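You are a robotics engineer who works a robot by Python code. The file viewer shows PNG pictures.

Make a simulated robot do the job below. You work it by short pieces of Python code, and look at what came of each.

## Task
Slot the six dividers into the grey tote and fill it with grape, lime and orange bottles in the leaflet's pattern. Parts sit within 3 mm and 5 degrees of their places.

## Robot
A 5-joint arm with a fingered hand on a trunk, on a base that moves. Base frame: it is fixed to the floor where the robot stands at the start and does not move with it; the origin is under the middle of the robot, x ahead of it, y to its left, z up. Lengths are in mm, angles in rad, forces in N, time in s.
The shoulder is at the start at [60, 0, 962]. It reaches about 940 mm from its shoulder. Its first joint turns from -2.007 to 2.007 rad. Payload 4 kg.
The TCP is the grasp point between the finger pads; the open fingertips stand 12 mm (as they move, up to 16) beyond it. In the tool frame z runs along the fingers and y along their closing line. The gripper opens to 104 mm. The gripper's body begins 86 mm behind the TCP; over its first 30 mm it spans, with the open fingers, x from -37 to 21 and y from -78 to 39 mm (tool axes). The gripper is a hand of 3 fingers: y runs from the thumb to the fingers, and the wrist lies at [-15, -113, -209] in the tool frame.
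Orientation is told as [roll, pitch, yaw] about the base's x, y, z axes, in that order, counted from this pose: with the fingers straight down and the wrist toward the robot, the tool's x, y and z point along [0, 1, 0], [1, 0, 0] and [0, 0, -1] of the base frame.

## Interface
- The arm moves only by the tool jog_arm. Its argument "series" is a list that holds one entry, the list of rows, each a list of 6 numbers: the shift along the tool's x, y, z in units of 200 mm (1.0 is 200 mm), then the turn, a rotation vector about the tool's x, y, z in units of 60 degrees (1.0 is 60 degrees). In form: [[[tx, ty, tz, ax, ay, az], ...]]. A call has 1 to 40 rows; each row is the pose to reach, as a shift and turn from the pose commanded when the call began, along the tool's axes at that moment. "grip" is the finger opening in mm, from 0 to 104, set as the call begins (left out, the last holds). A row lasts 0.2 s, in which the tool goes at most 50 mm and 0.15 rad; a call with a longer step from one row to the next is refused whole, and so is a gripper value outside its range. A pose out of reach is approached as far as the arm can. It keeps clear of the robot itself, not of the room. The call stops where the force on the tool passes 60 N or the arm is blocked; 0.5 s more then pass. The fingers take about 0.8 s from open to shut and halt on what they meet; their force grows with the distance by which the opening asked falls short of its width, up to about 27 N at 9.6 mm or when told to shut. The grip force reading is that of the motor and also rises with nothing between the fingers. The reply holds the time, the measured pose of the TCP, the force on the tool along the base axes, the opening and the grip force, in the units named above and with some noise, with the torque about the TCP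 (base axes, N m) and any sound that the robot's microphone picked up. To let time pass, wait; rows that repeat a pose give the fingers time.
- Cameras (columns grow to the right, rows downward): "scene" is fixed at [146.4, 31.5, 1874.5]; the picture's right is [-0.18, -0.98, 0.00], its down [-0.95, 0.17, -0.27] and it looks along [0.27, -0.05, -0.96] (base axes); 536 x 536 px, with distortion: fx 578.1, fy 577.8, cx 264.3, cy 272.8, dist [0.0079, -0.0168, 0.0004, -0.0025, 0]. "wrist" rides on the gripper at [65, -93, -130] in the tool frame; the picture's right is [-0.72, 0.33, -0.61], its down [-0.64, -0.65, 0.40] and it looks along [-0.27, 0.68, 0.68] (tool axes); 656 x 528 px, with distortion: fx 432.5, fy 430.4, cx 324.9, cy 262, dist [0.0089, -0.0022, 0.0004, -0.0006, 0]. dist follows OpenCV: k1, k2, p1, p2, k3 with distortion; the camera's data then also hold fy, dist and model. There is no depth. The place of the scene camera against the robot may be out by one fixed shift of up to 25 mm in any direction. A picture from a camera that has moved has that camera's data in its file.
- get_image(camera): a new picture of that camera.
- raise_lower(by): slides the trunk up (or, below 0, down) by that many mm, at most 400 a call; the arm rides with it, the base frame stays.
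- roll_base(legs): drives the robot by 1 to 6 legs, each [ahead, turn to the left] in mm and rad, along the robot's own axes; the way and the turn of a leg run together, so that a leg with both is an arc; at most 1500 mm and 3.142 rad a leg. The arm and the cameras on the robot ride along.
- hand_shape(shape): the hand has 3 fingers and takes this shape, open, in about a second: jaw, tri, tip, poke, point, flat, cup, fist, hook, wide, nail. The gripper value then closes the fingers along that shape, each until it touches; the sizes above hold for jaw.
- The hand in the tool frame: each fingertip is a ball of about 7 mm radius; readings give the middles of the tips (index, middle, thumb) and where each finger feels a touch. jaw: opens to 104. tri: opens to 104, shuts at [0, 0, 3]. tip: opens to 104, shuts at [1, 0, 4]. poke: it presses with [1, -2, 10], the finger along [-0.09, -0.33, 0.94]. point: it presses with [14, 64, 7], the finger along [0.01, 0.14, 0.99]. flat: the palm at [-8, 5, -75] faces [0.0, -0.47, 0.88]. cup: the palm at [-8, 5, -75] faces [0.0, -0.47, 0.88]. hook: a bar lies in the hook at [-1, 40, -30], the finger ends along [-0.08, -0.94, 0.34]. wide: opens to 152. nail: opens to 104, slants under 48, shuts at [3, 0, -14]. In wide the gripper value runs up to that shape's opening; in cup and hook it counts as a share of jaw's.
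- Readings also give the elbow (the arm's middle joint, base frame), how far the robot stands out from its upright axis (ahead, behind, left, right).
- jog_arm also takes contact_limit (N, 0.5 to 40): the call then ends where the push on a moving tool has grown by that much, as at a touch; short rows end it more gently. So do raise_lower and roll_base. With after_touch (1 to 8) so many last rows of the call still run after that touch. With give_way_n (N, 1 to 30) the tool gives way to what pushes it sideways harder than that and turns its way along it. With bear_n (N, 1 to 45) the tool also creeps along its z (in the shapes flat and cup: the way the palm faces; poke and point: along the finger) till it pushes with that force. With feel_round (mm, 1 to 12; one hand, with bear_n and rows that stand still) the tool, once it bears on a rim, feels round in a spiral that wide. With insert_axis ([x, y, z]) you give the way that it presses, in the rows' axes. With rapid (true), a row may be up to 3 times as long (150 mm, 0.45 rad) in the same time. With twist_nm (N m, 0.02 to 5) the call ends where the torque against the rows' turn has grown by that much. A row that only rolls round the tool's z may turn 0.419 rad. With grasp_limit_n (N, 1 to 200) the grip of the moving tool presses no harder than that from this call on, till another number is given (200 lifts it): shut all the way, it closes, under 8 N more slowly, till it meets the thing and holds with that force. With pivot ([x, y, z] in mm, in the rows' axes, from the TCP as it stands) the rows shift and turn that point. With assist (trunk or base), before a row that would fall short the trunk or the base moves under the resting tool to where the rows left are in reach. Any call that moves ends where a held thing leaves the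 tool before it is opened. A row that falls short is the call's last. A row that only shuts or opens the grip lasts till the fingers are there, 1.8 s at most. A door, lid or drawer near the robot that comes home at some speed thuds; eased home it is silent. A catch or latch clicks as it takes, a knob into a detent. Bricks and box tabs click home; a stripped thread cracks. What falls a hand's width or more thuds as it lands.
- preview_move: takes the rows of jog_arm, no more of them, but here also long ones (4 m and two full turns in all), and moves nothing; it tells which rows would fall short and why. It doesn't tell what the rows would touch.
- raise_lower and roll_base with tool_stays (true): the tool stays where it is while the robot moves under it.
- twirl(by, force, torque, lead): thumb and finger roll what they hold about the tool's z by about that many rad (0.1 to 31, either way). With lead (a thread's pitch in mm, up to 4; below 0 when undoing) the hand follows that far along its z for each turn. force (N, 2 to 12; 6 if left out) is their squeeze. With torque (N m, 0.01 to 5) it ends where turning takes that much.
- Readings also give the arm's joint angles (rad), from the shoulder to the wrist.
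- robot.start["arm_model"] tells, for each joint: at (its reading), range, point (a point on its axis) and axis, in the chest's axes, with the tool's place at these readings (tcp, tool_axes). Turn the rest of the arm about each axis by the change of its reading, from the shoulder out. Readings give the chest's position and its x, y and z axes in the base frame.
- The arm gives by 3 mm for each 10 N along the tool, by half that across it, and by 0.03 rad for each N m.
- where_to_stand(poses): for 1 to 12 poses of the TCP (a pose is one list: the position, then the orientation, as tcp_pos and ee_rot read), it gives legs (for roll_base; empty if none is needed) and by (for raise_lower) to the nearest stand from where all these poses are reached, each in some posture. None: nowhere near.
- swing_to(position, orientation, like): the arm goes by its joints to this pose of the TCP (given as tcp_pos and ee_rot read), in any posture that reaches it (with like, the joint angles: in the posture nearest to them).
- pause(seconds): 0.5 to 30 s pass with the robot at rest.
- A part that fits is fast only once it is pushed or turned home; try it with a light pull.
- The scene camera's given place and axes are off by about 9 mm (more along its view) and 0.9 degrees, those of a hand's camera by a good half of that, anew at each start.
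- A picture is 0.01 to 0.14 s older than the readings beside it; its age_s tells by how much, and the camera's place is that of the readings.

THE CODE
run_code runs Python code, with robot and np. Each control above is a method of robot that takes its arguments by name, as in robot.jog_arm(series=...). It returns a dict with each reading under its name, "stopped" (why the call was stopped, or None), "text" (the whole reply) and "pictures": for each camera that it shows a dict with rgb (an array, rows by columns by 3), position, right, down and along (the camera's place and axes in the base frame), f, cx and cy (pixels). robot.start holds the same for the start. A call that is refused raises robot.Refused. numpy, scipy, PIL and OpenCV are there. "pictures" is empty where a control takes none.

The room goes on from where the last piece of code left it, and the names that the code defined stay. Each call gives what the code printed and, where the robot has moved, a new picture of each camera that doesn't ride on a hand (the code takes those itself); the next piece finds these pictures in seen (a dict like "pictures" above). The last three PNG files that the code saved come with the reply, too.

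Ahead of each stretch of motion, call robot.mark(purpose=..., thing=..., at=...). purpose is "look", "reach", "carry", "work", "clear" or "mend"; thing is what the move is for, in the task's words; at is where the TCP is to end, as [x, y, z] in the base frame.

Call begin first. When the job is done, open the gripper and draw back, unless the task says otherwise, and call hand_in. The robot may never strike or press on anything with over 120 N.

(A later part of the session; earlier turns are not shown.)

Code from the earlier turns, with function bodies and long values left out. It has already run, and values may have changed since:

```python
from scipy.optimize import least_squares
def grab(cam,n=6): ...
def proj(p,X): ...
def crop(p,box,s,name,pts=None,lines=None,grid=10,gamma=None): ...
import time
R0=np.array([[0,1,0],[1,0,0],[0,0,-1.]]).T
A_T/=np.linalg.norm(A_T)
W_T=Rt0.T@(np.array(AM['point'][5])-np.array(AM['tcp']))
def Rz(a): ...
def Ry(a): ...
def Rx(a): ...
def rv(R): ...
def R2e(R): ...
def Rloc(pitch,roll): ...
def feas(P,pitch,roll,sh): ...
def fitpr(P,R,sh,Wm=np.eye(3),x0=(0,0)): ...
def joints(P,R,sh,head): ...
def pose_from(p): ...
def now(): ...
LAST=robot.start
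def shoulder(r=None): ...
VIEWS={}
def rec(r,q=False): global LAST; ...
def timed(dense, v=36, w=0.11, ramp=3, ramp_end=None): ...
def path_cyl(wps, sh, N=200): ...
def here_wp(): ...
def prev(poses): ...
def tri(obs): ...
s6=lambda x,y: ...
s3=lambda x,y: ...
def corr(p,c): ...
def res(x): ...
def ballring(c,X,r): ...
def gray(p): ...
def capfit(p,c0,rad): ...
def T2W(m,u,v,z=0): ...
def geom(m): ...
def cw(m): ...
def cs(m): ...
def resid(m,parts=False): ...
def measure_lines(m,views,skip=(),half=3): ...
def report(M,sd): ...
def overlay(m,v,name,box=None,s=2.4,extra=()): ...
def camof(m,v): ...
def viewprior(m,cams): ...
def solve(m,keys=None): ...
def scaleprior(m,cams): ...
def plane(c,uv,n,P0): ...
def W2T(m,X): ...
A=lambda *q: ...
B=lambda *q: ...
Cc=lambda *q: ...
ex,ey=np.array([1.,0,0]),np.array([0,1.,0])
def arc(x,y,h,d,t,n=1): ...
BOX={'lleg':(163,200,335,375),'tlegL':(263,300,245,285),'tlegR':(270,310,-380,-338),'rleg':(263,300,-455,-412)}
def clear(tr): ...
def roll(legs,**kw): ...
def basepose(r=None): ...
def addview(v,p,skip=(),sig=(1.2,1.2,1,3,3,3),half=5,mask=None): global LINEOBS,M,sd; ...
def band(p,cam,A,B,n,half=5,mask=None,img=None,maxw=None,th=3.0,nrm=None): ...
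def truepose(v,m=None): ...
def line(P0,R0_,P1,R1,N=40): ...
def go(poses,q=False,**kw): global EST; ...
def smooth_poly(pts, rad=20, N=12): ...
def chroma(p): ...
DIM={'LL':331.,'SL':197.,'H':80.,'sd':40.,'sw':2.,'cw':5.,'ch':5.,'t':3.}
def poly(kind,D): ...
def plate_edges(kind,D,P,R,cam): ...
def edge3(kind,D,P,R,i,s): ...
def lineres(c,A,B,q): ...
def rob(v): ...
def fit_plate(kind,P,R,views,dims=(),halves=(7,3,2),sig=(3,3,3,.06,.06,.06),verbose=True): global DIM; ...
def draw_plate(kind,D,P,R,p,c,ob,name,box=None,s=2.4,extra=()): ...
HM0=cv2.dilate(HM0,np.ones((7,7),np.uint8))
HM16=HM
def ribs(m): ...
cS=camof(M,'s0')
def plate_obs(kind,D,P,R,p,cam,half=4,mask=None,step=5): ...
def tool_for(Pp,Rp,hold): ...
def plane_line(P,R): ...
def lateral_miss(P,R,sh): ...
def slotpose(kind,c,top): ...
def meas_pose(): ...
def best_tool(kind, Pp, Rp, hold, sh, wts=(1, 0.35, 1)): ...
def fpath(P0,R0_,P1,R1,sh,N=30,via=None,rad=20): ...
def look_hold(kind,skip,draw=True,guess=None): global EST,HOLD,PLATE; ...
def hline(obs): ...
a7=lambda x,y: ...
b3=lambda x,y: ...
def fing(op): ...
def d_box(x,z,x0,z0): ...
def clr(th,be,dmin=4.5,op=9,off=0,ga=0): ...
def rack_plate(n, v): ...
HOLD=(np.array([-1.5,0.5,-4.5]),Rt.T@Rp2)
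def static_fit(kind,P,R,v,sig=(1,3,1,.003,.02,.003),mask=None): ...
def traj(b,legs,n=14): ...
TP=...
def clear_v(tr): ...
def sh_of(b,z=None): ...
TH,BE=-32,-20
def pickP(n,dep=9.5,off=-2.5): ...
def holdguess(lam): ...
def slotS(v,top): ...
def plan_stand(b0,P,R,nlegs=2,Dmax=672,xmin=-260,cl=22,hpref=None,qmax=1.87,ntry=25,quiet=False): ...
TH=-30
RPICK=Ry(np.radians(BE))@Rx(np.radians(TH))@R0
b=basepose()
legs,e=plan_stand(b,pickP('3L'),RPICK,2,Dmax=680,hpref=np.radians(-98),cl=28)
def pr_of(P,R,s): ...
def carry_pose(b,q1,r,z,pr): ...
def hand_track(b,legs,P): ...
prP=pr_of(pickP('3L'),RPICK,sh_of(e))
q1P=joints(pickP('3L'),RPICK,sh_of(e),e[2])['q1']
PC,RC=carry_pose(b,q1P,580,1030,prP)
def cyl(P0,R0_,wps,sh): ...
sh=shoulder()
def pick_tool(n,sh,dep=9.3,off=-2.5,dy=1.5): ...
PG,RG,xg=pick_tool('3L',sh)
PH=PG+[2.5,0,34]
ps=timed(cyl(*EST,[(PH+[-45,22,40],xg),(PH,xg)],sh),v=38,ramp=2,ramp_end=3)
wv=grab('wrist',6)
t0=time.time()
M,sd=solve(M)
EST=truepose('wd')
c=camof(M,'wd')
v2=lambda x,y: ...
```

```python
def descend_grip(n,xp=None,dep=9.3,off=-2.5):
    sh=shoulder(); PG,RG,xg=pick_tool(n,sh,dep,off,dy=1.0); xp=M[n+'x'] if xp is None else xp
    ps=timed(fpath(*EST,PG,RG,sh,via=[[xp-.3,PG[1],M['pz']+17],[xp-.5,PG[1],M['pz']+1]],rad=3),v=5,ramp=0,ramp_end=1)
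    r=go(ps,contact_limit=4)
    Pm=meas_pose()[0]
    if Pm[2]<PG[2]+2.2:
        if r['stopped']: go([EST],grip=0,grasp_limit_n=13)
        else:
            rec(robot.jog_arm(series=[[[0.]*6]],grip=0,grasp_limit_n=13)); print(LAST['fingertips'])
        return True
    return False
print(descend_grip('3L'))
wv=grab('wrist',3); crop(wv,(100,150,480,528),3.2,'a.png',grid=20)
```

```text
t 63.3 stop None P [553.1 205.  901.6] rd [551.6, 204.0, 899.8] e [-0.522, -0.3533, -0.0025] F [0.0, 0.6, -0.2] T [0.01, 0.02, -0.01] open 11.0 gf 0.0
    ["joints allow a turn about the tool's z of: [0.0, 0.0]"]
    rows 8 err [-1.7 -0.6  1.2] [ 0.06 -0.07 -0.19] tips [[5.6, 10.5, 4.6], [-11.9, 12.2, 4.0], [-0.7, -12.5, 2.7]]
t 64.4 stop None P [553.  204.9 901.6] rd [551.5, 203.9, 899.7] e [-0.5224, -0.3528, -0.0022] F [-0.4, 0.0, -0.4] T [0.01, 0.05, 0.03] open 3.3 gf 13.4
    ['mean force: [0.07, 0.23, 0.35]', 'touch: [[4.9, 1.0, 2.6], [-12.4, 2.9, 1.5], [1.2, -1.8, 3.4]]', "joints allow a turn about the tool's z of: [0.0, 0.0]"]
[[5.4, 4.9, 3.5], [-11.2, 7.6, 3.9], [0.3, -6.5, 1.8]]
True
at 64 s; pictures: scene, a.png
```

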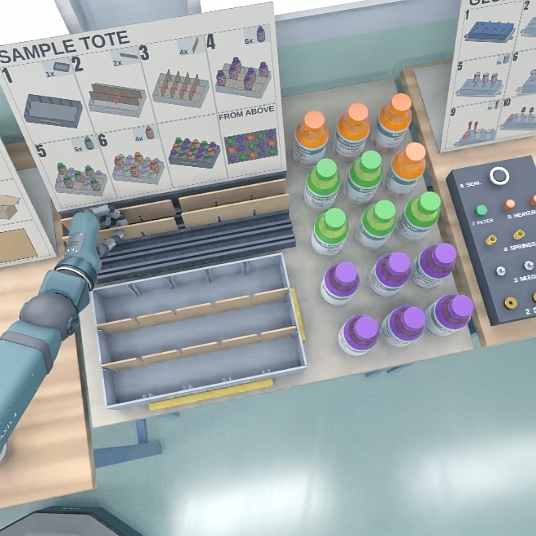

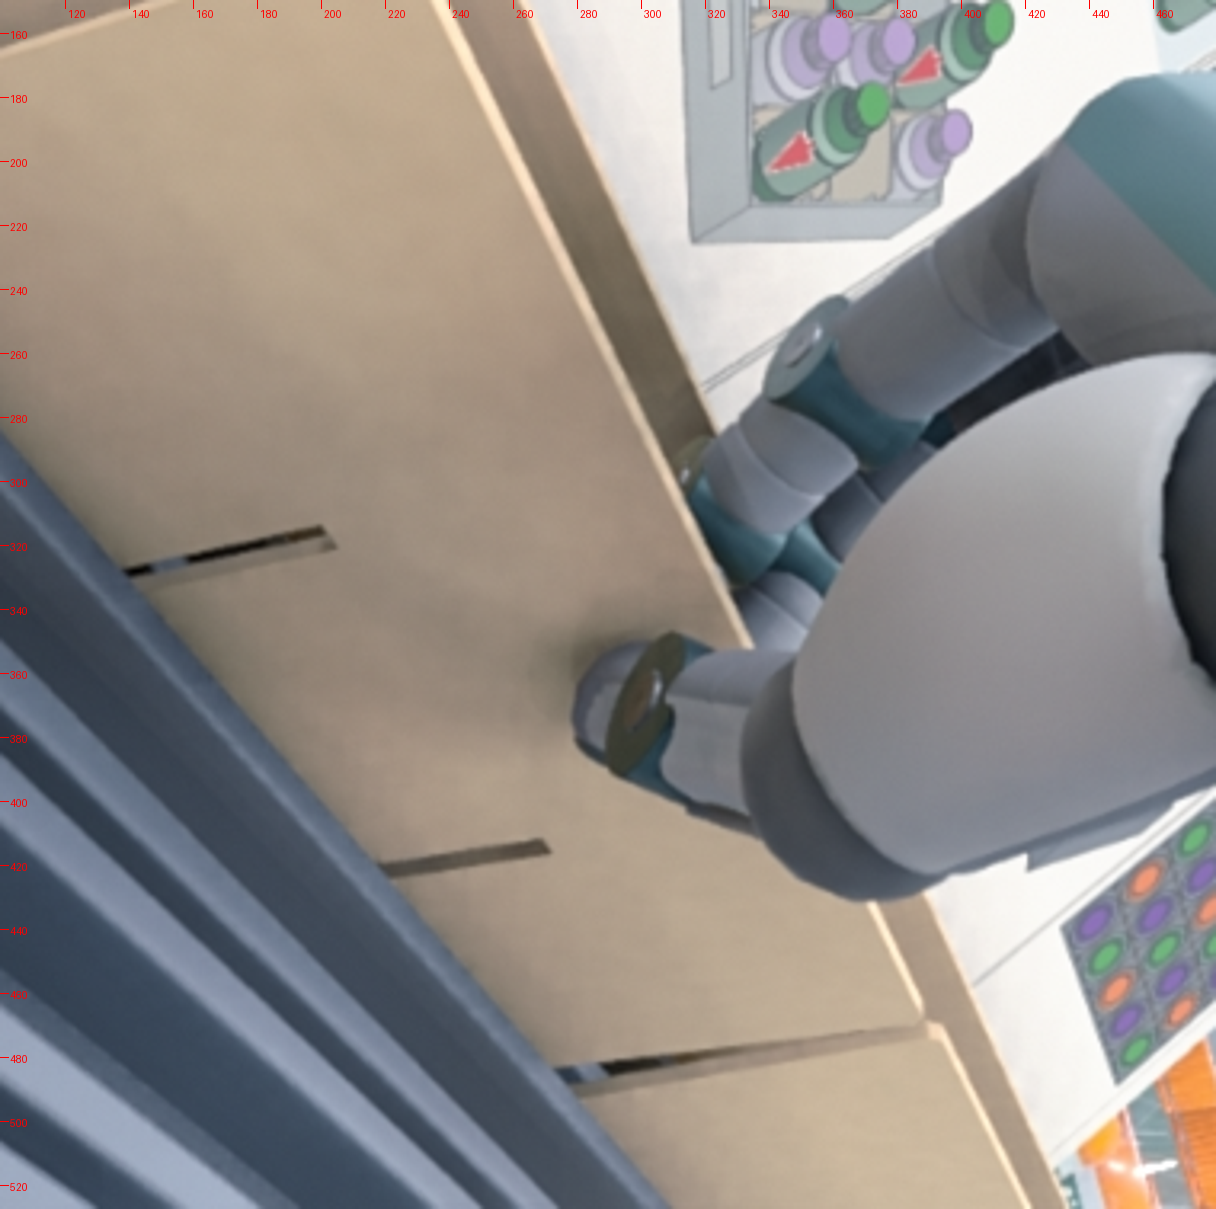

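```python
def lift_short(n,slot,lam=9,r=640,z=1072):
    global EST,HOLD
    b=basepose(); sh=shoulder(); P0,R0_=EST
    HOLD=(R0_.T@(np.array([P0[0]+1,M[n+'y'],M['pz']])-P0),(Ry(np.radians(-lam))@Rx(np.radians(TH))@R0).T)
    Rn=Ry(np.radians(-lam))@Rx(np.radians(TH))@R0; a=Rn@A_T; Rl=Rz(-np.arctan2(a[1],a[0]))@Rn
    pr=least_squares(lambda x:rv(Rloc(*x)@Rl.T),(-.3,-.6)).x
    q1=joints(P0,R0_,sh,b[2])['q1']; PC,RC=carry_pose(b,q1-.03,r,z,pr)
    robot.mark(purpose='carry',thing='short divider',at=slotS(slot,900)[0].round().tolist())
    d1=fpath(P0,R0_,P0+[-15,2,26],R0_,sh,via=[P0+[-1.5,0,8],P0+[-10,1,16]],rad=4)
    x0=fitpr(P0,R0_,sh,x0=here_wp()[1:])[0]
    d2=path_cyl([(d1[-1][0],*x0),(P0+[-45,14,88],*(x0*.7+pr*.3)),(PC,*pr)],sh)
    ps=timed(d1,v=9,ramp=1,ramp_end=0)+timed(d2,v=32,w=.1,ramp=2,ramp_end=3)
    return go(ps)
EST=meas_pose(); lift_short('3L',100.5)
def hold_only(kind='S',halves=(22,10,4,2),scene=True,name='a.png'):
    global HOLD
    wv=grab('wrist',5); P,R=pose_from(wv); c=corr(wv,cw(M)); sv=grab('scene',4)
    Pg,Rg=P+R@HOLD[0],R@HOLD[1]
    Pp,Rp,_,O=fit_plate(kind,Pg,Rg,[(wv,c,HM0)],halves=halves,sig=(1.5,2,2,.05,.15,.1))
    HOLD=(R.T@(Pp-P),R.T@Rp); nom=Rx(np.radians(TH))@R0
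    print('hold',HOLD[0].round(2),'rot vs tool (tilt,lean,yaw)',np.degrees(rv(nom@HOLD[1])).round(2))
    draw_plate(kind,DIM,Pp,Rp,wv,c,O[0],name,s=2); return wv,sv
HM=HM0
wv,sv=hold_only()
```

```text
t 66.2 stop stopped in row 7: the held thing left the tool; the commanded pose is now the measured one P [534.  206.7 938. ] rd [534.3, 206.1, 935.8] e [-0.5312, -0.3413, -0.0005] F [0.1, 0.0, 0.3] T [0.02, -0.01, 0.01] open 1.7 gf 13.0
    ["joints allow a turn about the tool's z of: [0.0, 0.0]", 'stopped in row 7: the held thing left the tool; the commanded pose is now the measured one']
    rows 15 err [ 175.2 -111.  -135.1] [  0.03 -10.59  -5.01] tips [[5.6, 5.9, 4.6], [-10.8, 4.2, 2.7], [-0.7, -1.1, 0.4]]
plate [537.57 212.12 941.63] sd [1.344, 0.172, 1.286, 0.007, 0.018, 0.008] n [37] cost 26.0 {}
hold [ 3.55  4.6  -4.67] rot vs tool (tilt,lean,yaw) [ 6.18 16.66  3.7 ]
at 66 s; pictures: scene, a.png
```

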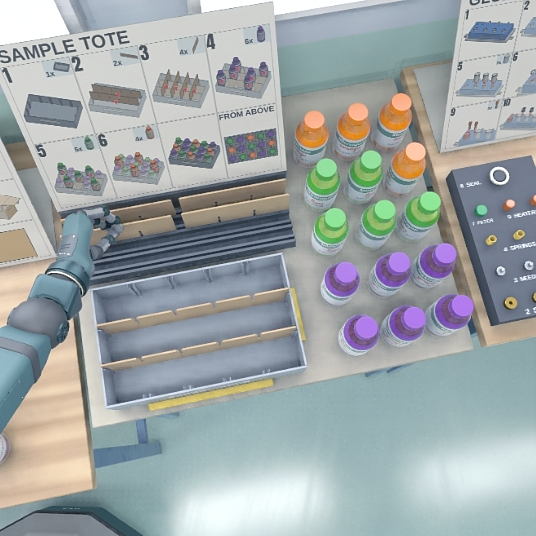

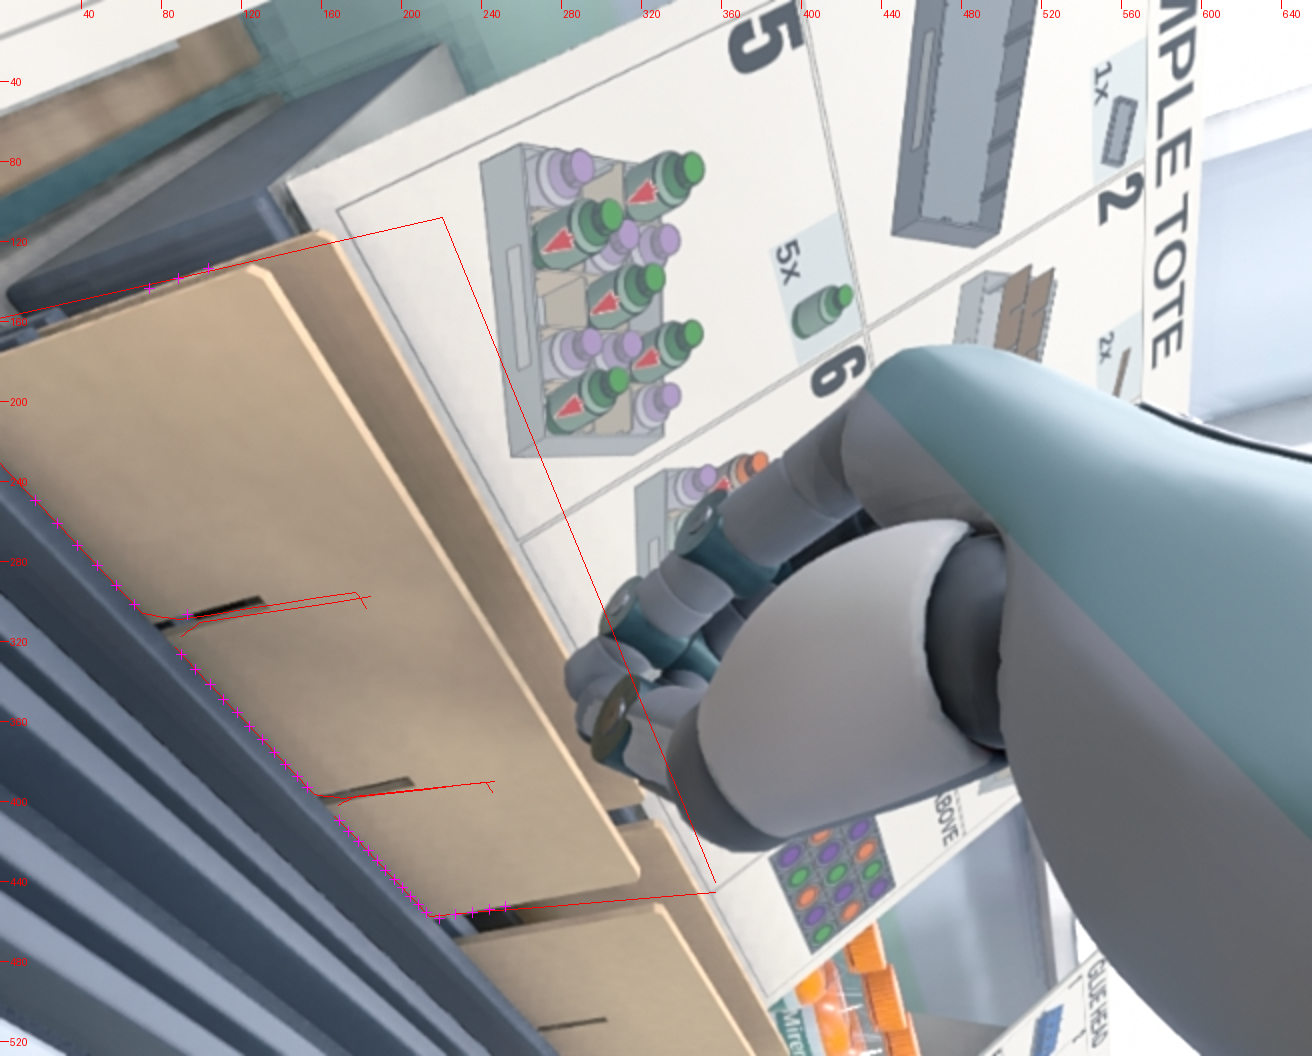

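```python
VIEWS['we']=wv; HM=HM0
addview('we',wv,skip=('L1','L2','3L'),half=4); c=camof(M,'we')
print('slot tops',plane(c,[v2(260,597),v2(268,607),v2(408,777),v2(414,786)],ex,[M['3Lx']-3.5,0,0]).round(1).tolist())
print('top corners',tri([(c,v2(255,268)),(cS,(61,240))]))
for x in(546,548,550,552,554): print(x,plane(c,[v2(270,285),v2(450,562),v2(636,870)],ex,[x,0,0]).round(1).tolist())
crop(sv,(50,190,200,290),10,'a.png',grid=10,lines=[proj(camof(M,'s0'),[[x,301,M['pz']],[x,106,M['pz']]]) for x in (556.6,546.6)])
crop(wv,(0,100,360,528),3.5,'b.png',grid=20)
# rack rail height
ch=camof(M,'wh3')
print('rail',plane(ch,[v2(158,203),v2(545,515)],ex,[M['3Lx']-2.2,0,0]).round(1).tolist())
```

```text
cost 169.7
cost 170.0
we [-0.18, -0.0, -0.63, 0.33, 0.8, 0.15] {'3R': 21, '4L': 21, '4R': 36}
slot tops [[553.1, 243.8, 869.0], [553.1, 240.7, 868.9], [553.1, 177.9, 869.0], [553.1, 174.0, 868.6]]
top corners (array([548.87, 304.77, 910.57]), [2.5, 2.5])
546 [[546.0, 304.6, 914.4], [546.0, 244.7, 915.5], [546.0, 129.4, 914.2]]
548 [[548.0, 304.1, 913.3], [548.0, 243.3, 914.4], [548.0, 126.3, 913.1]]
550 [[550.0, 303.6, 912.1], [550.0, 241.9, 913.3], [550.0, 123.1, 912.0]]
552 [[552.0, 303.2, 911.0], [552.0, 240.5, 912.2], [552.0, 119.9, 910.9]]
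554 [[554.0, 302.7, 909.9], [554.0, 239.1, 911.1], [554.0, 116.8, 909.8]]
rail [[554.4, 300.8, 840.9], [554.4, 104.7, 848.3]]
at 66 s; pictures: a.png, b.png
```

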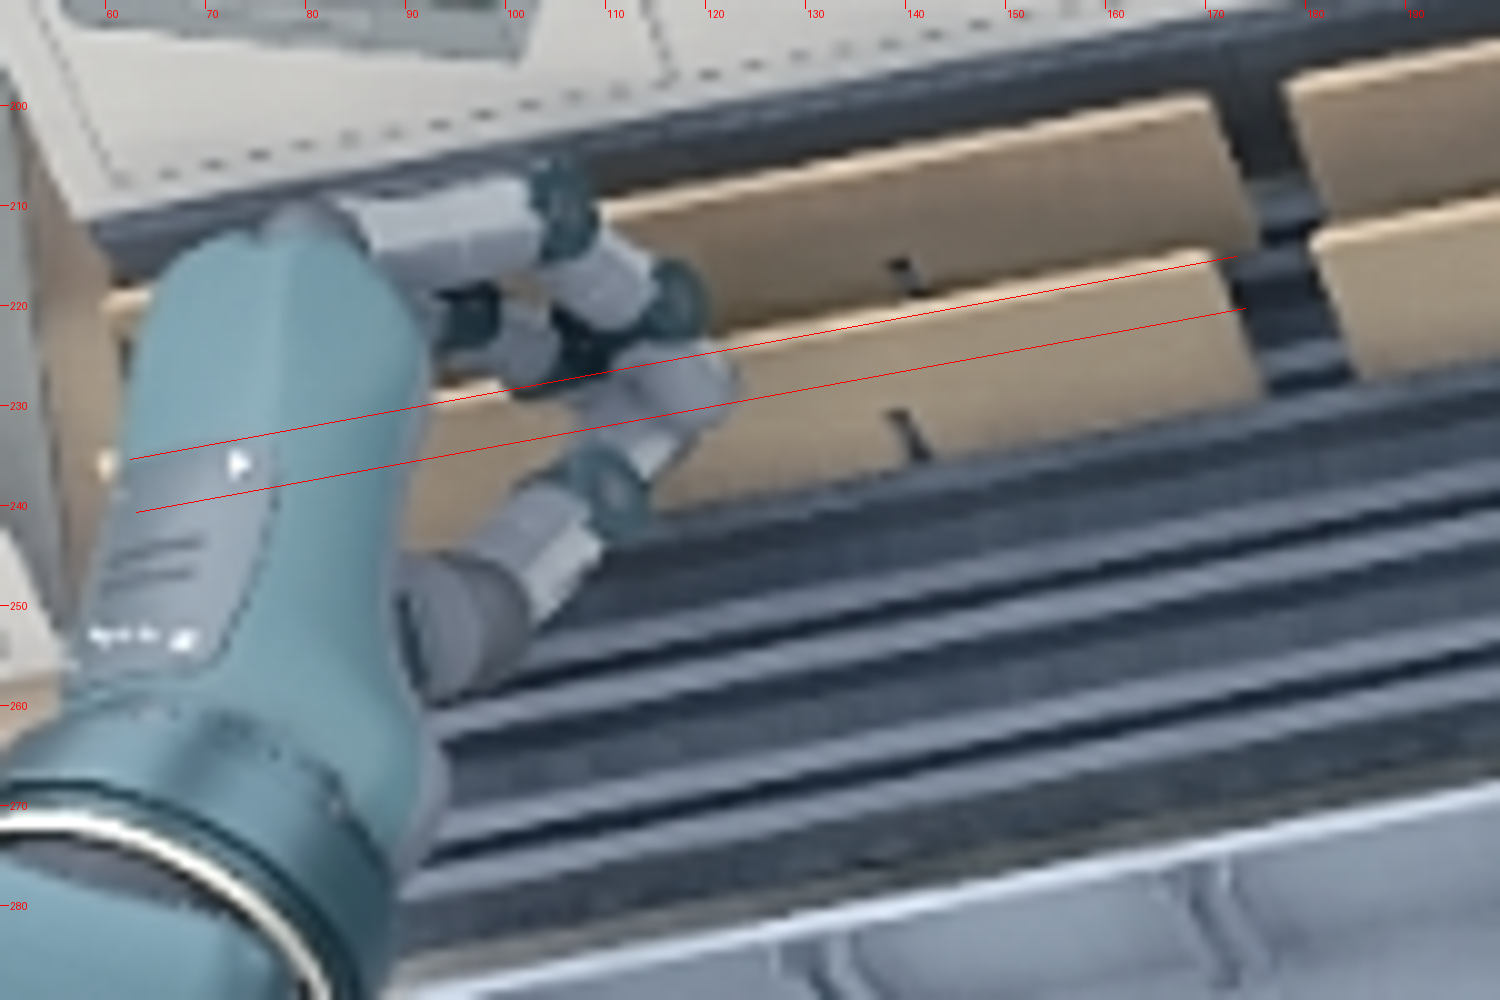

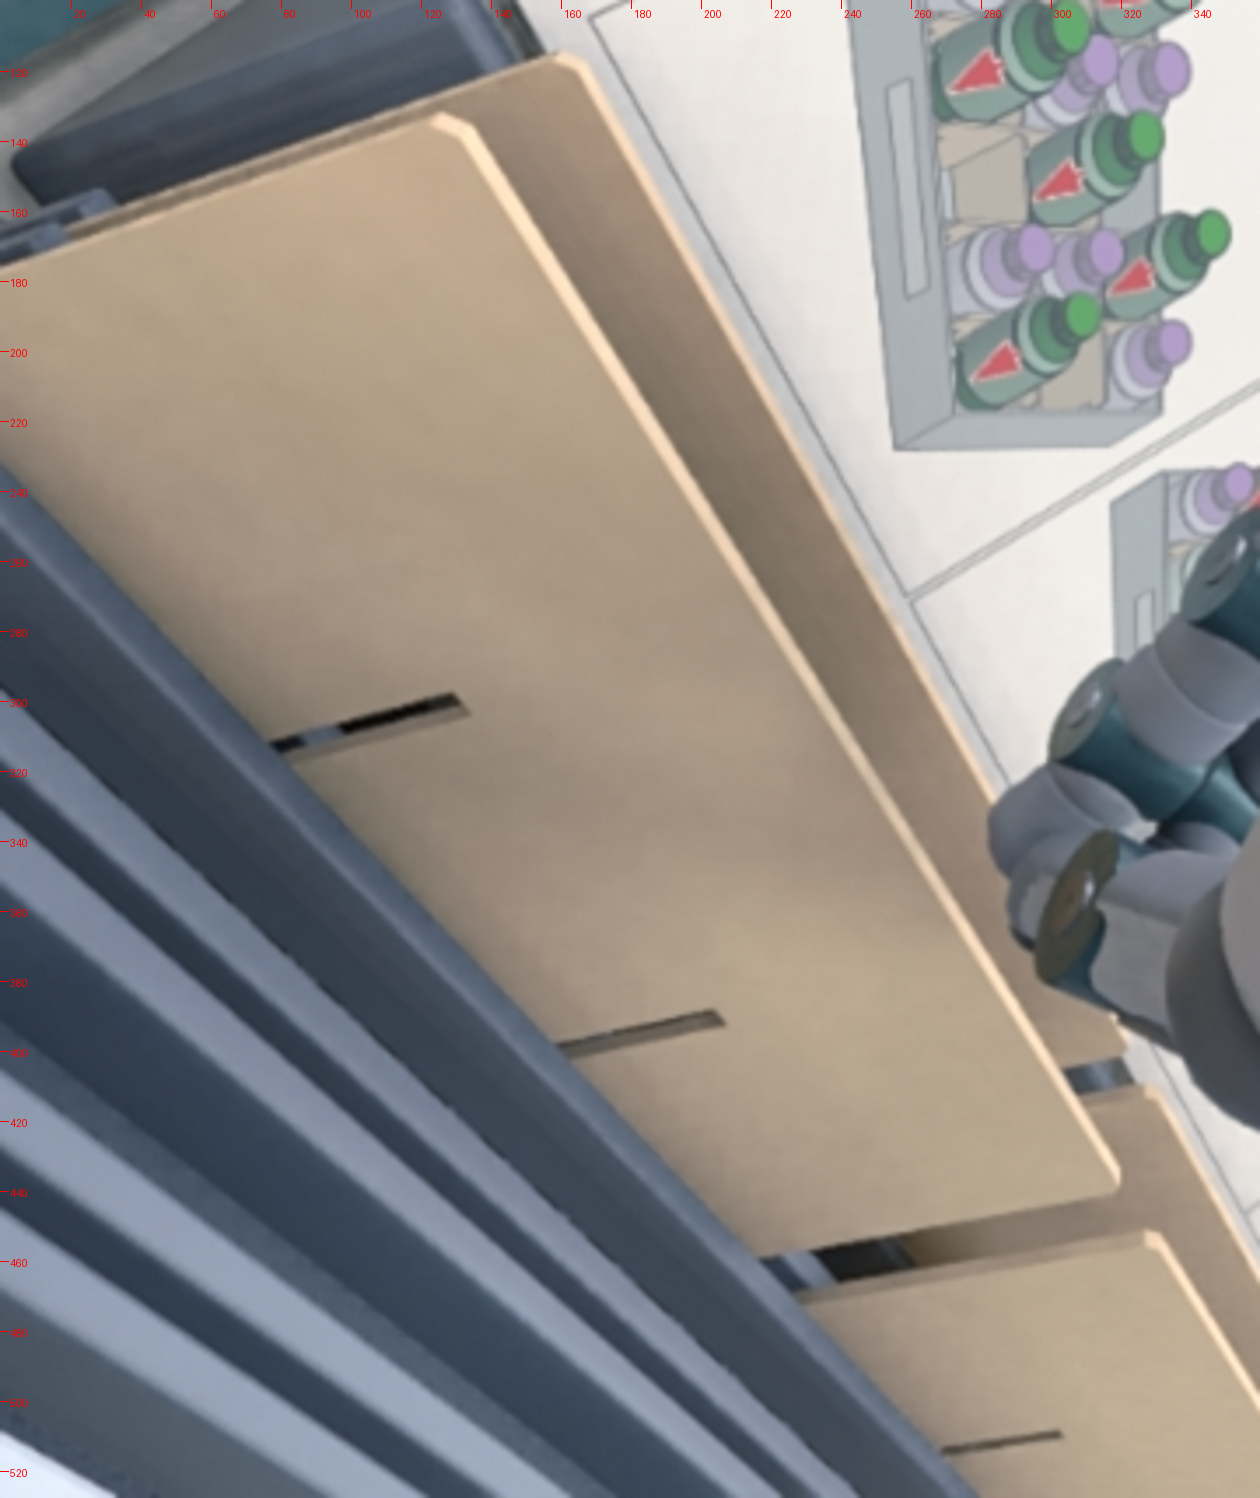

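```python
EST=truepose('we'); HM=HM16
x3=rack_plate('3L','we')
RACKY={'3L':206.8}
def pick_tool(n,sh,dep=9.3,off=-2.5,dy=1.5,be=None):
    P=np.array([M[n+'x']+off,RACKY.get(n,M[n+'y']-.7)+dy,M['pz']-dep]); R=Ry(np.radians(BE if be is None else be))@Rx(np.radians(TH))@R0
    x,e=fitpr(P,R,sh,np.diag([1,1,.5]),x0=(-.45,-.55)); return P,feas(P,*x,sh)[0],x
BE=-15; sh=shoulder()
PG,RG,xg=pick_tool('3L',sh,off=-1); print(np.degrees(R2e(RG)))
robot.mark(purpose='mend',thing='short divider',at=PG.round().tolist())
PH=np.array([x3-.5,PG[1],M['pz']+20])
go(timed(fpath(*EST,PH,RG,sh,via=[[x3-4,PG[1],936]],rad=8),v=14,w=.05,ramp=1),grip=10)
addview('wf',grab('wrist',4),skip=('L1','L2','3L'),half=4); EST=truepose('wf'); print(EST[0],np.degrees(R2e(EST[1])))
x3=rack_plate('3L','wf')
```

```text
3L x 556.8 was 556.57 yaw 0.01 39 39
[-29.77 -15.12   1.49]
t 67.1 stop None P [553.9 207.2 930.3] rd [553.6, 208.2, 929.2] e [-0.5185, -0.2673, 0.0232] F [0.3, 0.3, 0.3] T [-0.02, -0.01, 0.01] open 10.9 gf 0.1
    ["joints allow a turn about the tool's z of: [0.0, 0.0]"]
    rows 3 err [-2.6 -0.6  1. ] [ 0.13 -0.21 -0.15] tips [[6.7, 11.5, 4.0], [-10.9, 11.7, 3.8], [0.3, -13.6, 2.8]]
cost 172.5
cost 172.7
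wf [-0.55, -0.0, -0.59, 0.38, 0.11, -0.38] {'3R': 9, '4L': 21, '4R': 22}
[553.32 207.17 929.76] [-29.68 -15.31   1.3 ]
3L x 556.57 was 556.57 yaw 0.12 42 42
at 67 s; pictures: scene
```

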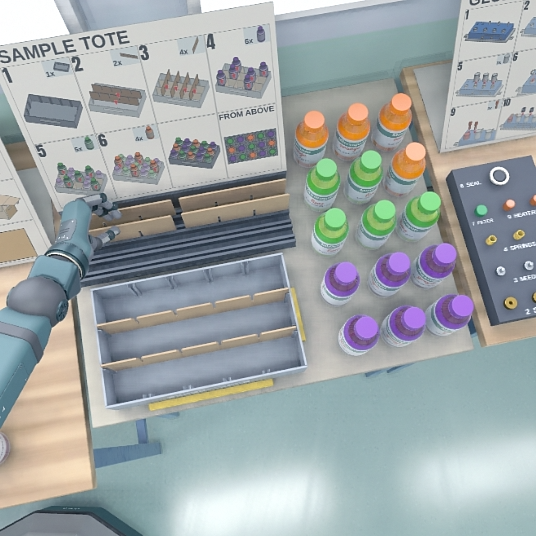

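```python
def descend_grip(n,xp=None,dep=9.3,off=-1.5,lim=15):
    sh=shoulder(); PG,RG,xg=pick_tool(n,sh,dep,off,dy=1.0); xp=M[n+'x'] if xp is None else xp
    ps=timed(fpath(*EST,PG,RG,sh,via=[[xp-.2,PG[1],min(M['pz']+17,EST[0][2]-2)],[xp-.3,PG[1],M['pz']+1]],rad=3),v=5,ramp=0,ramp_end=1)
    r=go(ps,contact_limit=4)
    Pm=meas_pose()[0]
    if Pm[2]<PG[2]+2.5:
        rec(robot.jog_arm(series=[[[0.]*6]],grip=0,grasp_limit_n=lim)); print(LAST['fingertips'])
        return True
    return False
print(descend_grip('3L',x3,off=-1))
HM=HM0; wv=grab('wrist',3); addview('wg',wv,skip=('L1','L2','3L'),half=4); print(truepose('wg')[0]); rack_plate('3L','wg')
crop(wv,(100,150,480,528),3.2,'a.png',grid=20)
```

```text
t 68.9 stop None P [558.5 208.5 898.1] rd [557.5, 208.5, 898.5] e [-0.5228, -0.265, 0.027] F [-0.4, -0.7, -0.5] T [0.02, -0.01, 0.03] open 11.3 gf 0.1
    ["joints allow a turn about the tool's z of: [0.0, 0.0]"]
    rows 7 err [ 2.4  0.7 -1.2] [-0.15 -0.13  0.1 ] tips [[6.7, 11.5, 4.0], [-10.9, 11.7, 3.8], [0.3, -13.6, 2.8]]
t 69.8 stop None P [558.3 208.4 898. ] rd [557.3, 208.5, 898.5] e [-0.5229, -0.2642, 0.0273] F [-0.4, 0.6, -0.3] T [-0.01, 0.04, 0.02] open 0.9 gf 15.1
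    ['mean force: [-0.11, 0.01, -0.12]', 'touch: [[5.0, 0.8, 2.5], [-11.3, 2.8, 2.8], [0.8, -2.0, 3.9]]', "joints allow a turn about the tool's z of: [0.0, 0.0]"]
[[6.3, 5.2, 2.5], [-11.6, 7.5, 4.5], [0.1, -7.7, 1.9]]
True
cost 174.0
cost 175.4
wg [-0.91, 0.0, -0.2, -0.62, -1.81, -0.54] {'3R': 7, '4L': 16, '4R': 20}
[557.36 208.39 897.81]
3L x 561.71 was 556.57 yaw 0.54 23 24
at 70 s; pictures: scene, a.png
```

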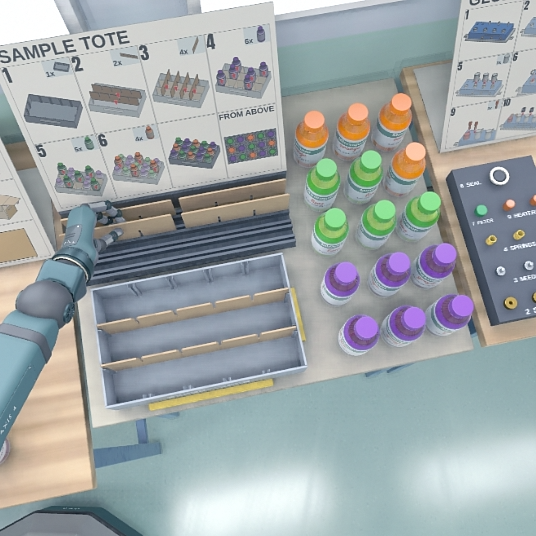

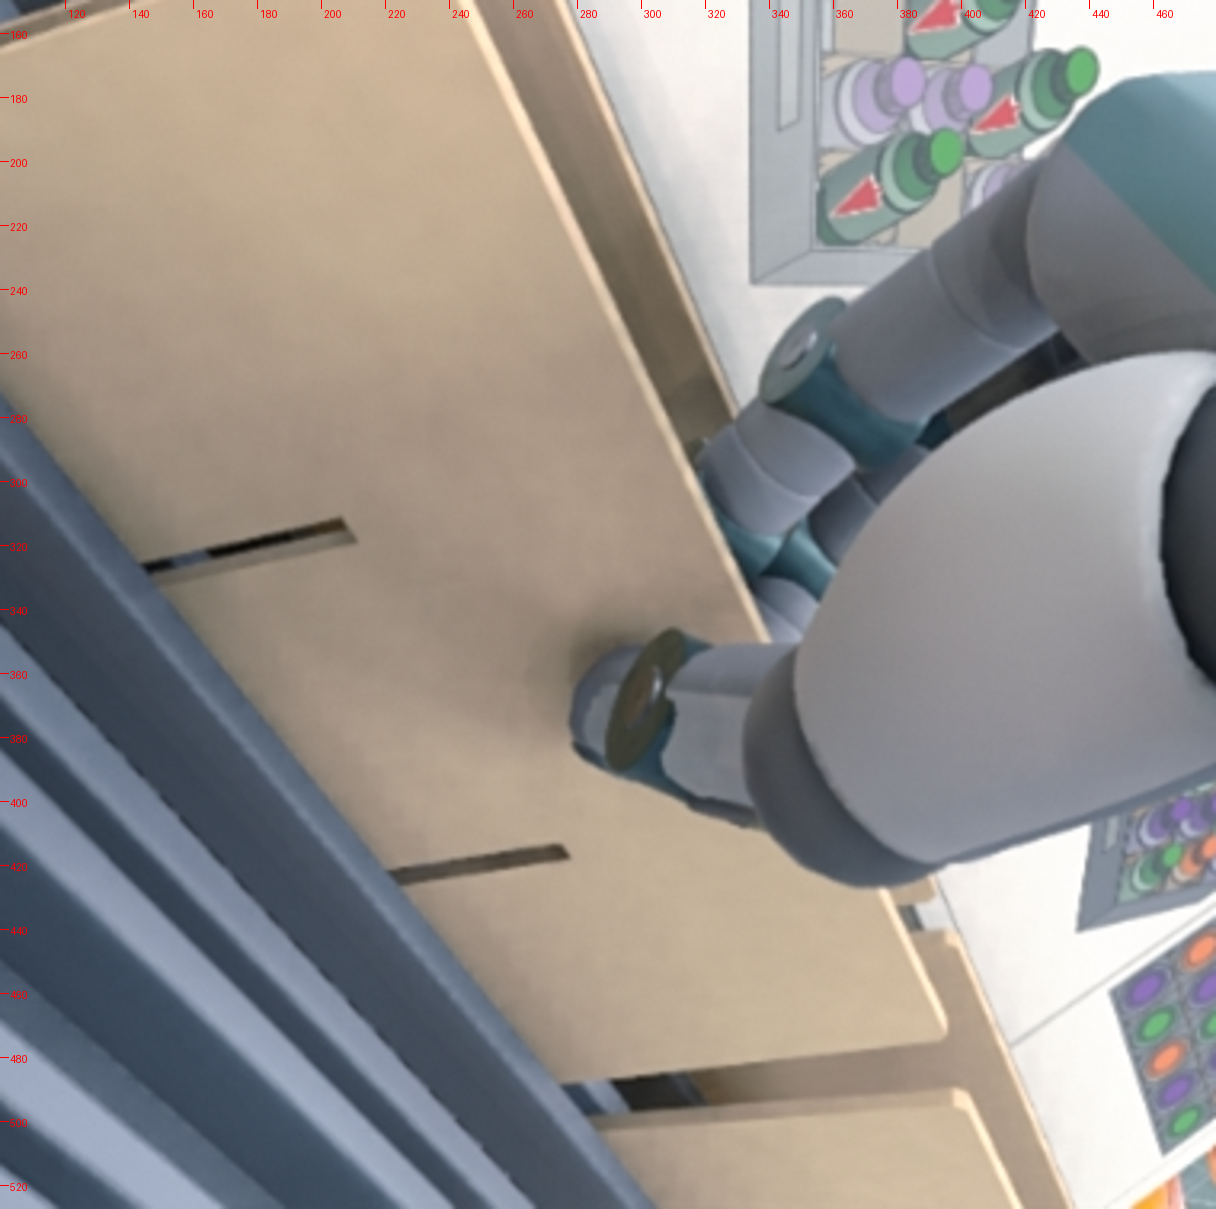

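```python
def lift_short(n,slot,lam=9,r=640,z=1072):
    global EST,HOLD
    b=basepose(); sh=shoulder(); P0,R0_=EST
    Rn=Ry(np.radians(-lam))@Rx(np.radians(TH))@R0
    HOLD=(Rn.T@(np.array([P0[0]+1,RACKY.get(n,M[n+'y']-.7),M['pz']])-P0),Rn.T)
    a=Rn@A_T; Rl=Rz(-np.arctan2(a[1],a[0]))@Rn
    pr=least_squares(lambda x:rv(Rloc(*x)@Rl.T),(-.3,-.6)).x
    q1=joints(P0,R0_,sh,b[2])['q1']; PC,RC=carry_pose(b,q1-.03,r,z,pr)
    robot.mark(purpose='carry',thing='short divider',at=slotS(slot,900)[0].round().tolist())
    x0=fitpr(P0,R0_,sh,x0=here_wp()[1:])[0]
    P1=np.array([M[n+'x']-.7,P0[1],P0[2]+29]); R1=feas(P1,*x0,sh)[0]
    r=go(timed(fpath(P0,R0_,P1,R1,sh,via=[[P1[0],P0[1],P0[2]+8]],rad=3),v=5,ramp=0,ramp_end=0),contact_limit=5)
    if r['stopped']: return False
    d2=path_cyl([(EST[0],*x0),(P0+[-38,12,88],*(x0*.7+pr*.3)),(PC,*pr)],sh)
    return not go(timed(d2,v=32,w=.1,ramp=2,ramp_end=3))['stopped']
EST=truepose('wg')
if lift_short('3L',100.5): wv,sv=hold_only()
```

```text
t 71.5 stop None P [557.1 209.4 927.4] rd [557.6, 209.2, 926.8] e [-0.5218, -0.2585, 0.0298] F [-0.4, 0.3, -0.1] T [0.0, 0.04, 0.01] open 0.5 gf 14.9
    ['touch: [[6.4, 1.0, 2.5], [-11.1, 2.0, 2.9], [1.3, -1.8, 2.4]]', "joints allow a turn about the tool's z of: [0.0, 0.0]"]
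    rows 6 err [1.5 0.9 0.3] [0.1  0.42 0.09] tips [[6.3, 5.0, 3.7], [-10.9, 5.9, 3.1], [0.1, -7.7, 1.9]]
t 75.0 stop None P [ 362.2  320.8 1072.8] rd [360.8, 322.2, 1072.8] e [-0.5206, -0.1526, 0.0913] F [-0.1, 0.5, -0.3] T [-0.01, 0.02, 0.0] open 0.2 gf 15.1
    ['touch: [[5.7, 1.4, 3.0], [-11.3, 1.5, 1.9], [1.1, -2.2, 2.7]]', "joints allow a turn about the tool's z of: [0.0, 0.0]"]
    rows 12 err [-0.3 -1.5  0.8] [ 0.11  0.2  -0.14] tips [[6.3, 5.0, 3.7], [-10.9, 5.9, 3.1], [1.2, -7.5, 2.3]]
plate [ 360.79  321.27 1085.9 ] sd [0.25, 0.081, 0.129, 0.001, 0.002, 0.001] n [76] cost 17.5 {}
hold [ -6.07   0.68 -11.7 ] rot vs tool (tilt,lean,yaw) [-1.95  7.92 -3.47]
at 75 s; pictures: scene, a.png
```

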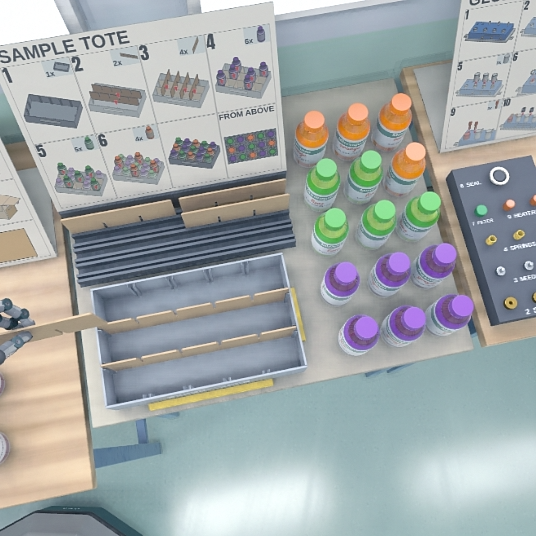

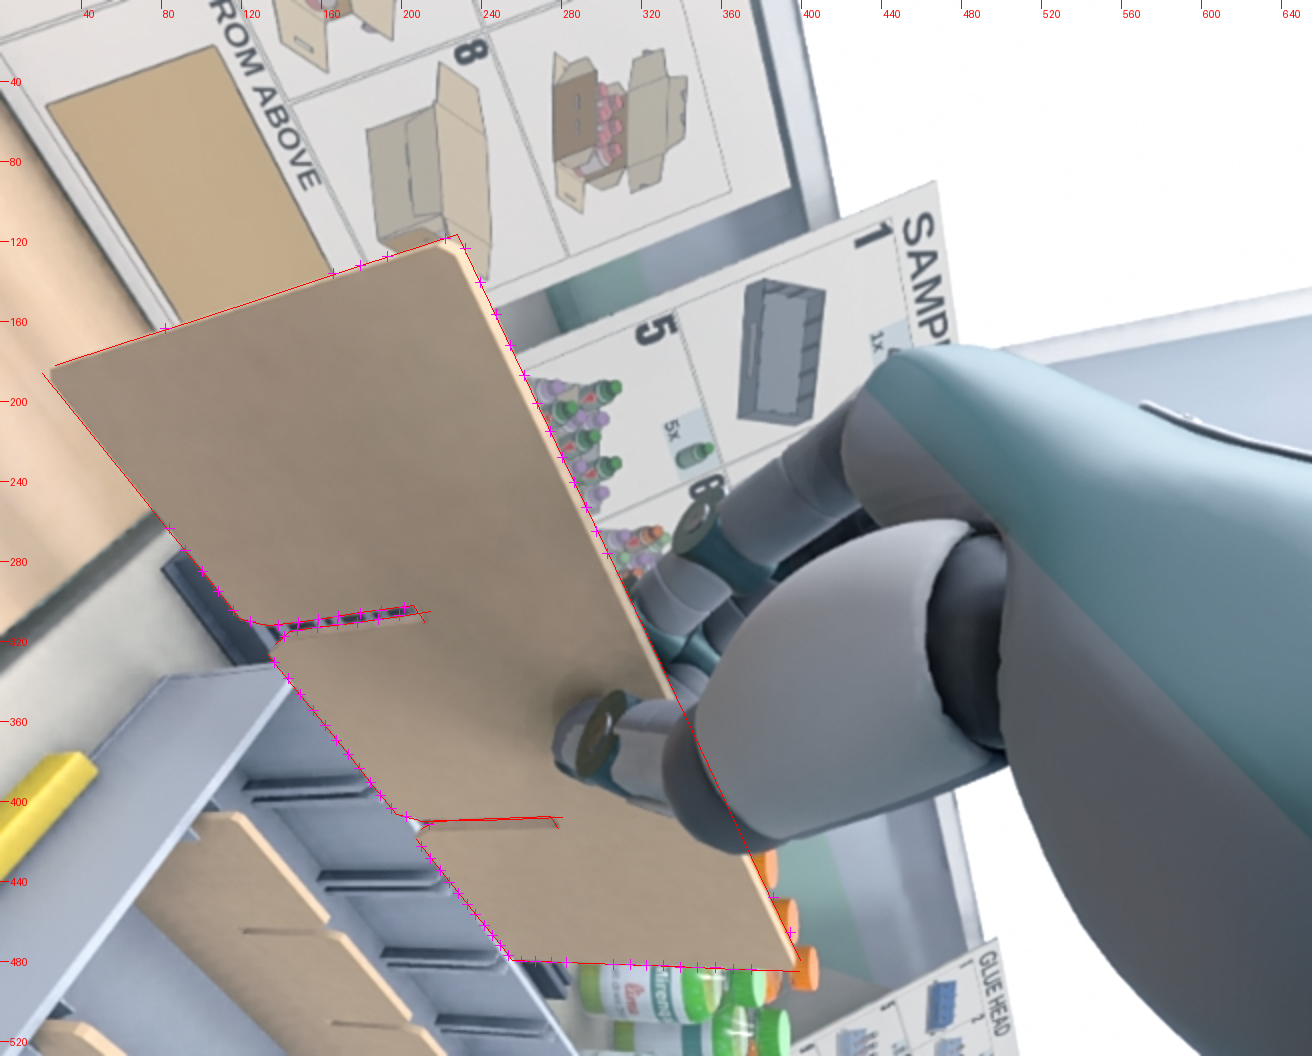

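```python
def to_place_stand(slot):
    global EST
    b=basepose(); Pd,Rd=tool_for(*slotS(slot,M['tz']+60),HOLD)
    o=plan_stand(b,Pd,Rd,2,cl=26,xmin=-265) or plan_stand(b,Pd,Rd,3,cl=24,xmin=-270)
    legs,e=o; print(hand_track(b,legs,EST[0])[:,:2].tolist()); return legs,e,Pd,Rd
legs,e,Pd,Rd=to_place_stand(100.5)
roll(legs); print('planned',e); EST=meas_pose(); print('miss',lateral_miss(Pd,Rd,shoulder()))
wv,sv=hold_only(halves=(6,3,2))
print('miss',lateral_miss(*tool_for(*slotS(100.5,M['tz']+60),HOLD),shoulder()))
```

```text
Traceback (most recent call last):
  File "code50", line 7, in <module>
    legs,e,Pd,Rd=to_place_stand(100.5)
                 ~~~~~~~~~~~~~~^^^^^^^
  File "code50", line 6, in to_place_stand
    legs,e=o; print(hand_track(b,legs,EST[0])[:,:2].tolist()); return legs,e,Pd,Rd
    ^^^^^^
TypeError: cannot unpack non-iterable NoneType object
at 75 s; pictures: none, as the robot has not moved
```

```python
b=basepose(); Pd,Rd=tool_for(*slotS(100.5,M['tz']+60),HOLD); a=Rd@A_T
print(b,Pd,Pd+Rd@W_T,a,np.degrees(np.arctan2(a[1],a[0])))
for kw in (dict(cl=26,xmin=-265,Dmax=685),dict(cl=22,xmin=-280,Dmax=685),dict(cl=22,xmin=-300,Dmax=690,qmax=1.9)):
    print(kw); o=plan_stand(b,Pd,Rd,2,ntry=12,**kw)
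```

```text
[-204.5  652.2   -1.8] [353.49 200.81 941.59] [ 276.1    57.06 1115.38] [ 0.34  0.71 -0.61] 64.79148312091624
{'cl': 26, 'xmin': -265, 'Dmax': 685}
  legs [(1150, 28.8), (142, 76.6)] end [ -75. -563.] 2.1 clear 26.0 xmin -265.0 D 685 q1 -1.094 q6 0.298 cost 3.03
{'cl': 22, 'xmin': -280, 'Dmax': 685}
  legs [(1024, 20.6), (280, 73.7)] end [ -74. -552.] -8.9 clear 22.0 xmin -280.0 D 685 q1 -1.285 q6 0.298 cost 2.49
{'cl': 22, 'xmin': -300, 'Dmax': 690, 'qmax': 1.9}
  legs [(922, 14.7), (390, 73.0)] end [ -75. -550.] -15.5 clear 22.0 xmin -300.0 D 690 q1 -1.402 q6 0.339 cost 2.32
at 75 s; pictures: none, as the robot has not moved
```

```python
def clear_v(tr):
    o=[]; c,s=np.cos(tr[:,2:]),np.sin(tr[:,2:])
    for k,(a,b,cc,d) in BOX.items():
        dx=np.maximum(np.maximum(a-tr[:,0],tr[:,0]-b),0); dy=np.maximum(np.maximum(cc-tr[:,1],tr[:,1]-d),0); o.append(np.hypot(dx,dy)-298)
        qx=np.array([a,a,a,b,b])-tr[:,:1]; qy=np.array([cc,(cc+d)/2,d,cc,d])-tr[:,1:2]
        lx=c*qx+s*qy; ly=-s*qx+c*qy
        o.append(np.hypot(np.maximum(np.abs(lx)-100,0),np.abs(ly)-327).min(1)*np.where(((np.abs(lx)<100)&(np.abs(ly)<327)).any(1),-1,1))
    X=tr[:,:1]+c*TP[:,0]-s*TP[:,1]; Y=tr[:,1:2]+s*TP[:,0]+c*TP[:,1]
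    o.append(np.hypot(np.maximum(129-X,0),np.maximum(322-Y,0)).min(1)-5); o.append((229-X).min(1)-5)
    return np.min(o,0)
for kw in (dict(cl=24,xmin=-275,Dmax=672),dict(cl=24,xmin=-275,Dmax=680)):
    print(kw); o=plan_stand(b,Pd,Rd,2,ntry=12,**kw); o=plan_stand(b,Pd,Rd,3,ntry=12,**kw)
```

```text
{'cl': 24, 'xmin': -275, 'Dmax': 672}
  legs [(894, 25.2), (324, 36.5)] end [ -54. -510.] -41.6 clear 24.0 xmin -258.0 D 672 q1 -1.856 q6 0.218 cost 1.83
  legs [(922, 28.1), (238, 22.4), (50, 11.2)] end [ -54. -510.] -41.6 clear 24.0 xmin -254.0 D 672 q1 -1.856 q6 0.218 cost 1.79
{'cl': 24, 'xmin': -275, 'Dmax': 680}
  legs [(900, 25.7), (317, 35.2)] end [ -54. -510.] -42.4 clear 24.0 xmin -258.0 D 673 q1 -1.87 q6 0.224 cost 1.82
  legs [(930, 28.6), (229, 21.4), (50, 11.0)] end [ -54. -510.] -42.4 clear 24.0 xmin -254.0 D 673 q1 -1.87 q6 0.224 cost 1.79
at 75 s; pictures: none, as the robot has not moved
```

```python
def to_place_stand(slot):
    b=basepose(); Pd,Rd=tool_for(*slotS(slot,M['tz']+60),HOLD)
    o=plan_stand(b,Pd,Rd,2,cl=24,xmin=-275,Dmax=672,qmax=1.85,ntry=12) or plan_stand(b,Pd,Rd,2,cl=22,xmin=-290,Dmax=680,qmax=1.85,ntry=12)
    legs,e=o; print(hand_track(b,legs,EST[0])[:,:2].tolist()); return legs,e,Pd,Rd
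legs,e,Pd,Rd=to_place_stand(100.5)
roll(legs); print('planned',e); EST=meas_pose(); print('miss',lateral_miss(Pd,Rd,shoulder()))
wv,sv=hold_only(halves=(6,3,2))
print('miss',lateral_miss(*tool_for(*slotS(100.5,M['tz']+60),HOLD),shoulder()))
```

```text
legs [(892, 25.0), (326, 37.1)] end [ -54. -510.] -41.2 clear 24.0 xmin -259.0 D 671 q1 -1.85 q6 0.215 cost 1.83
[[362.0, 323.0], [355.0, 167.0], [365.0, 11.0], [393.0, -142.0], [436.0, -292.0], [460.0, -265.0], [480.0, -233.0], [494.0, -200.0], [502.0, -164.0]]
t 82.0 stop None P [ 503.2 -175.2 1073.8] rd [501.2, -176.6, 1072.6] e [-0.5224, -0.1548, 1.1824] F [0.0, -0.5, -0.3] T [0.01, -0.02, -0.02] open 0.9 gf 15.0
    ['touch: [[5.2, 0.7, 2.2], [-10.9, 0.8, 3.0], [-0.1, -1.8, 2.5]]']
   base [-52.9, -524.5, -0.7138] [-55.1, -527.2, -0.715] [286.0, 286.0, 667.0, 326.0] shoulder [  -7.5 -563.8 1161.6]
planned [ -54.35 -509.5    -0.72]
miss -7.792690686809351
plate [ 502.61 -177.4  1087.38] sd [0.123, 0.153, 0.105, 0.002, 0.001, 0.001] n [75] cost 13.8 {}
hold [ -7.12  -0.14 -11.75] rot vs tool (tilt,lean,yaw) [-0.45  5.74 -1.78]
miss -62.68343456761184
at 82 s; pictures: scene, a.png
```

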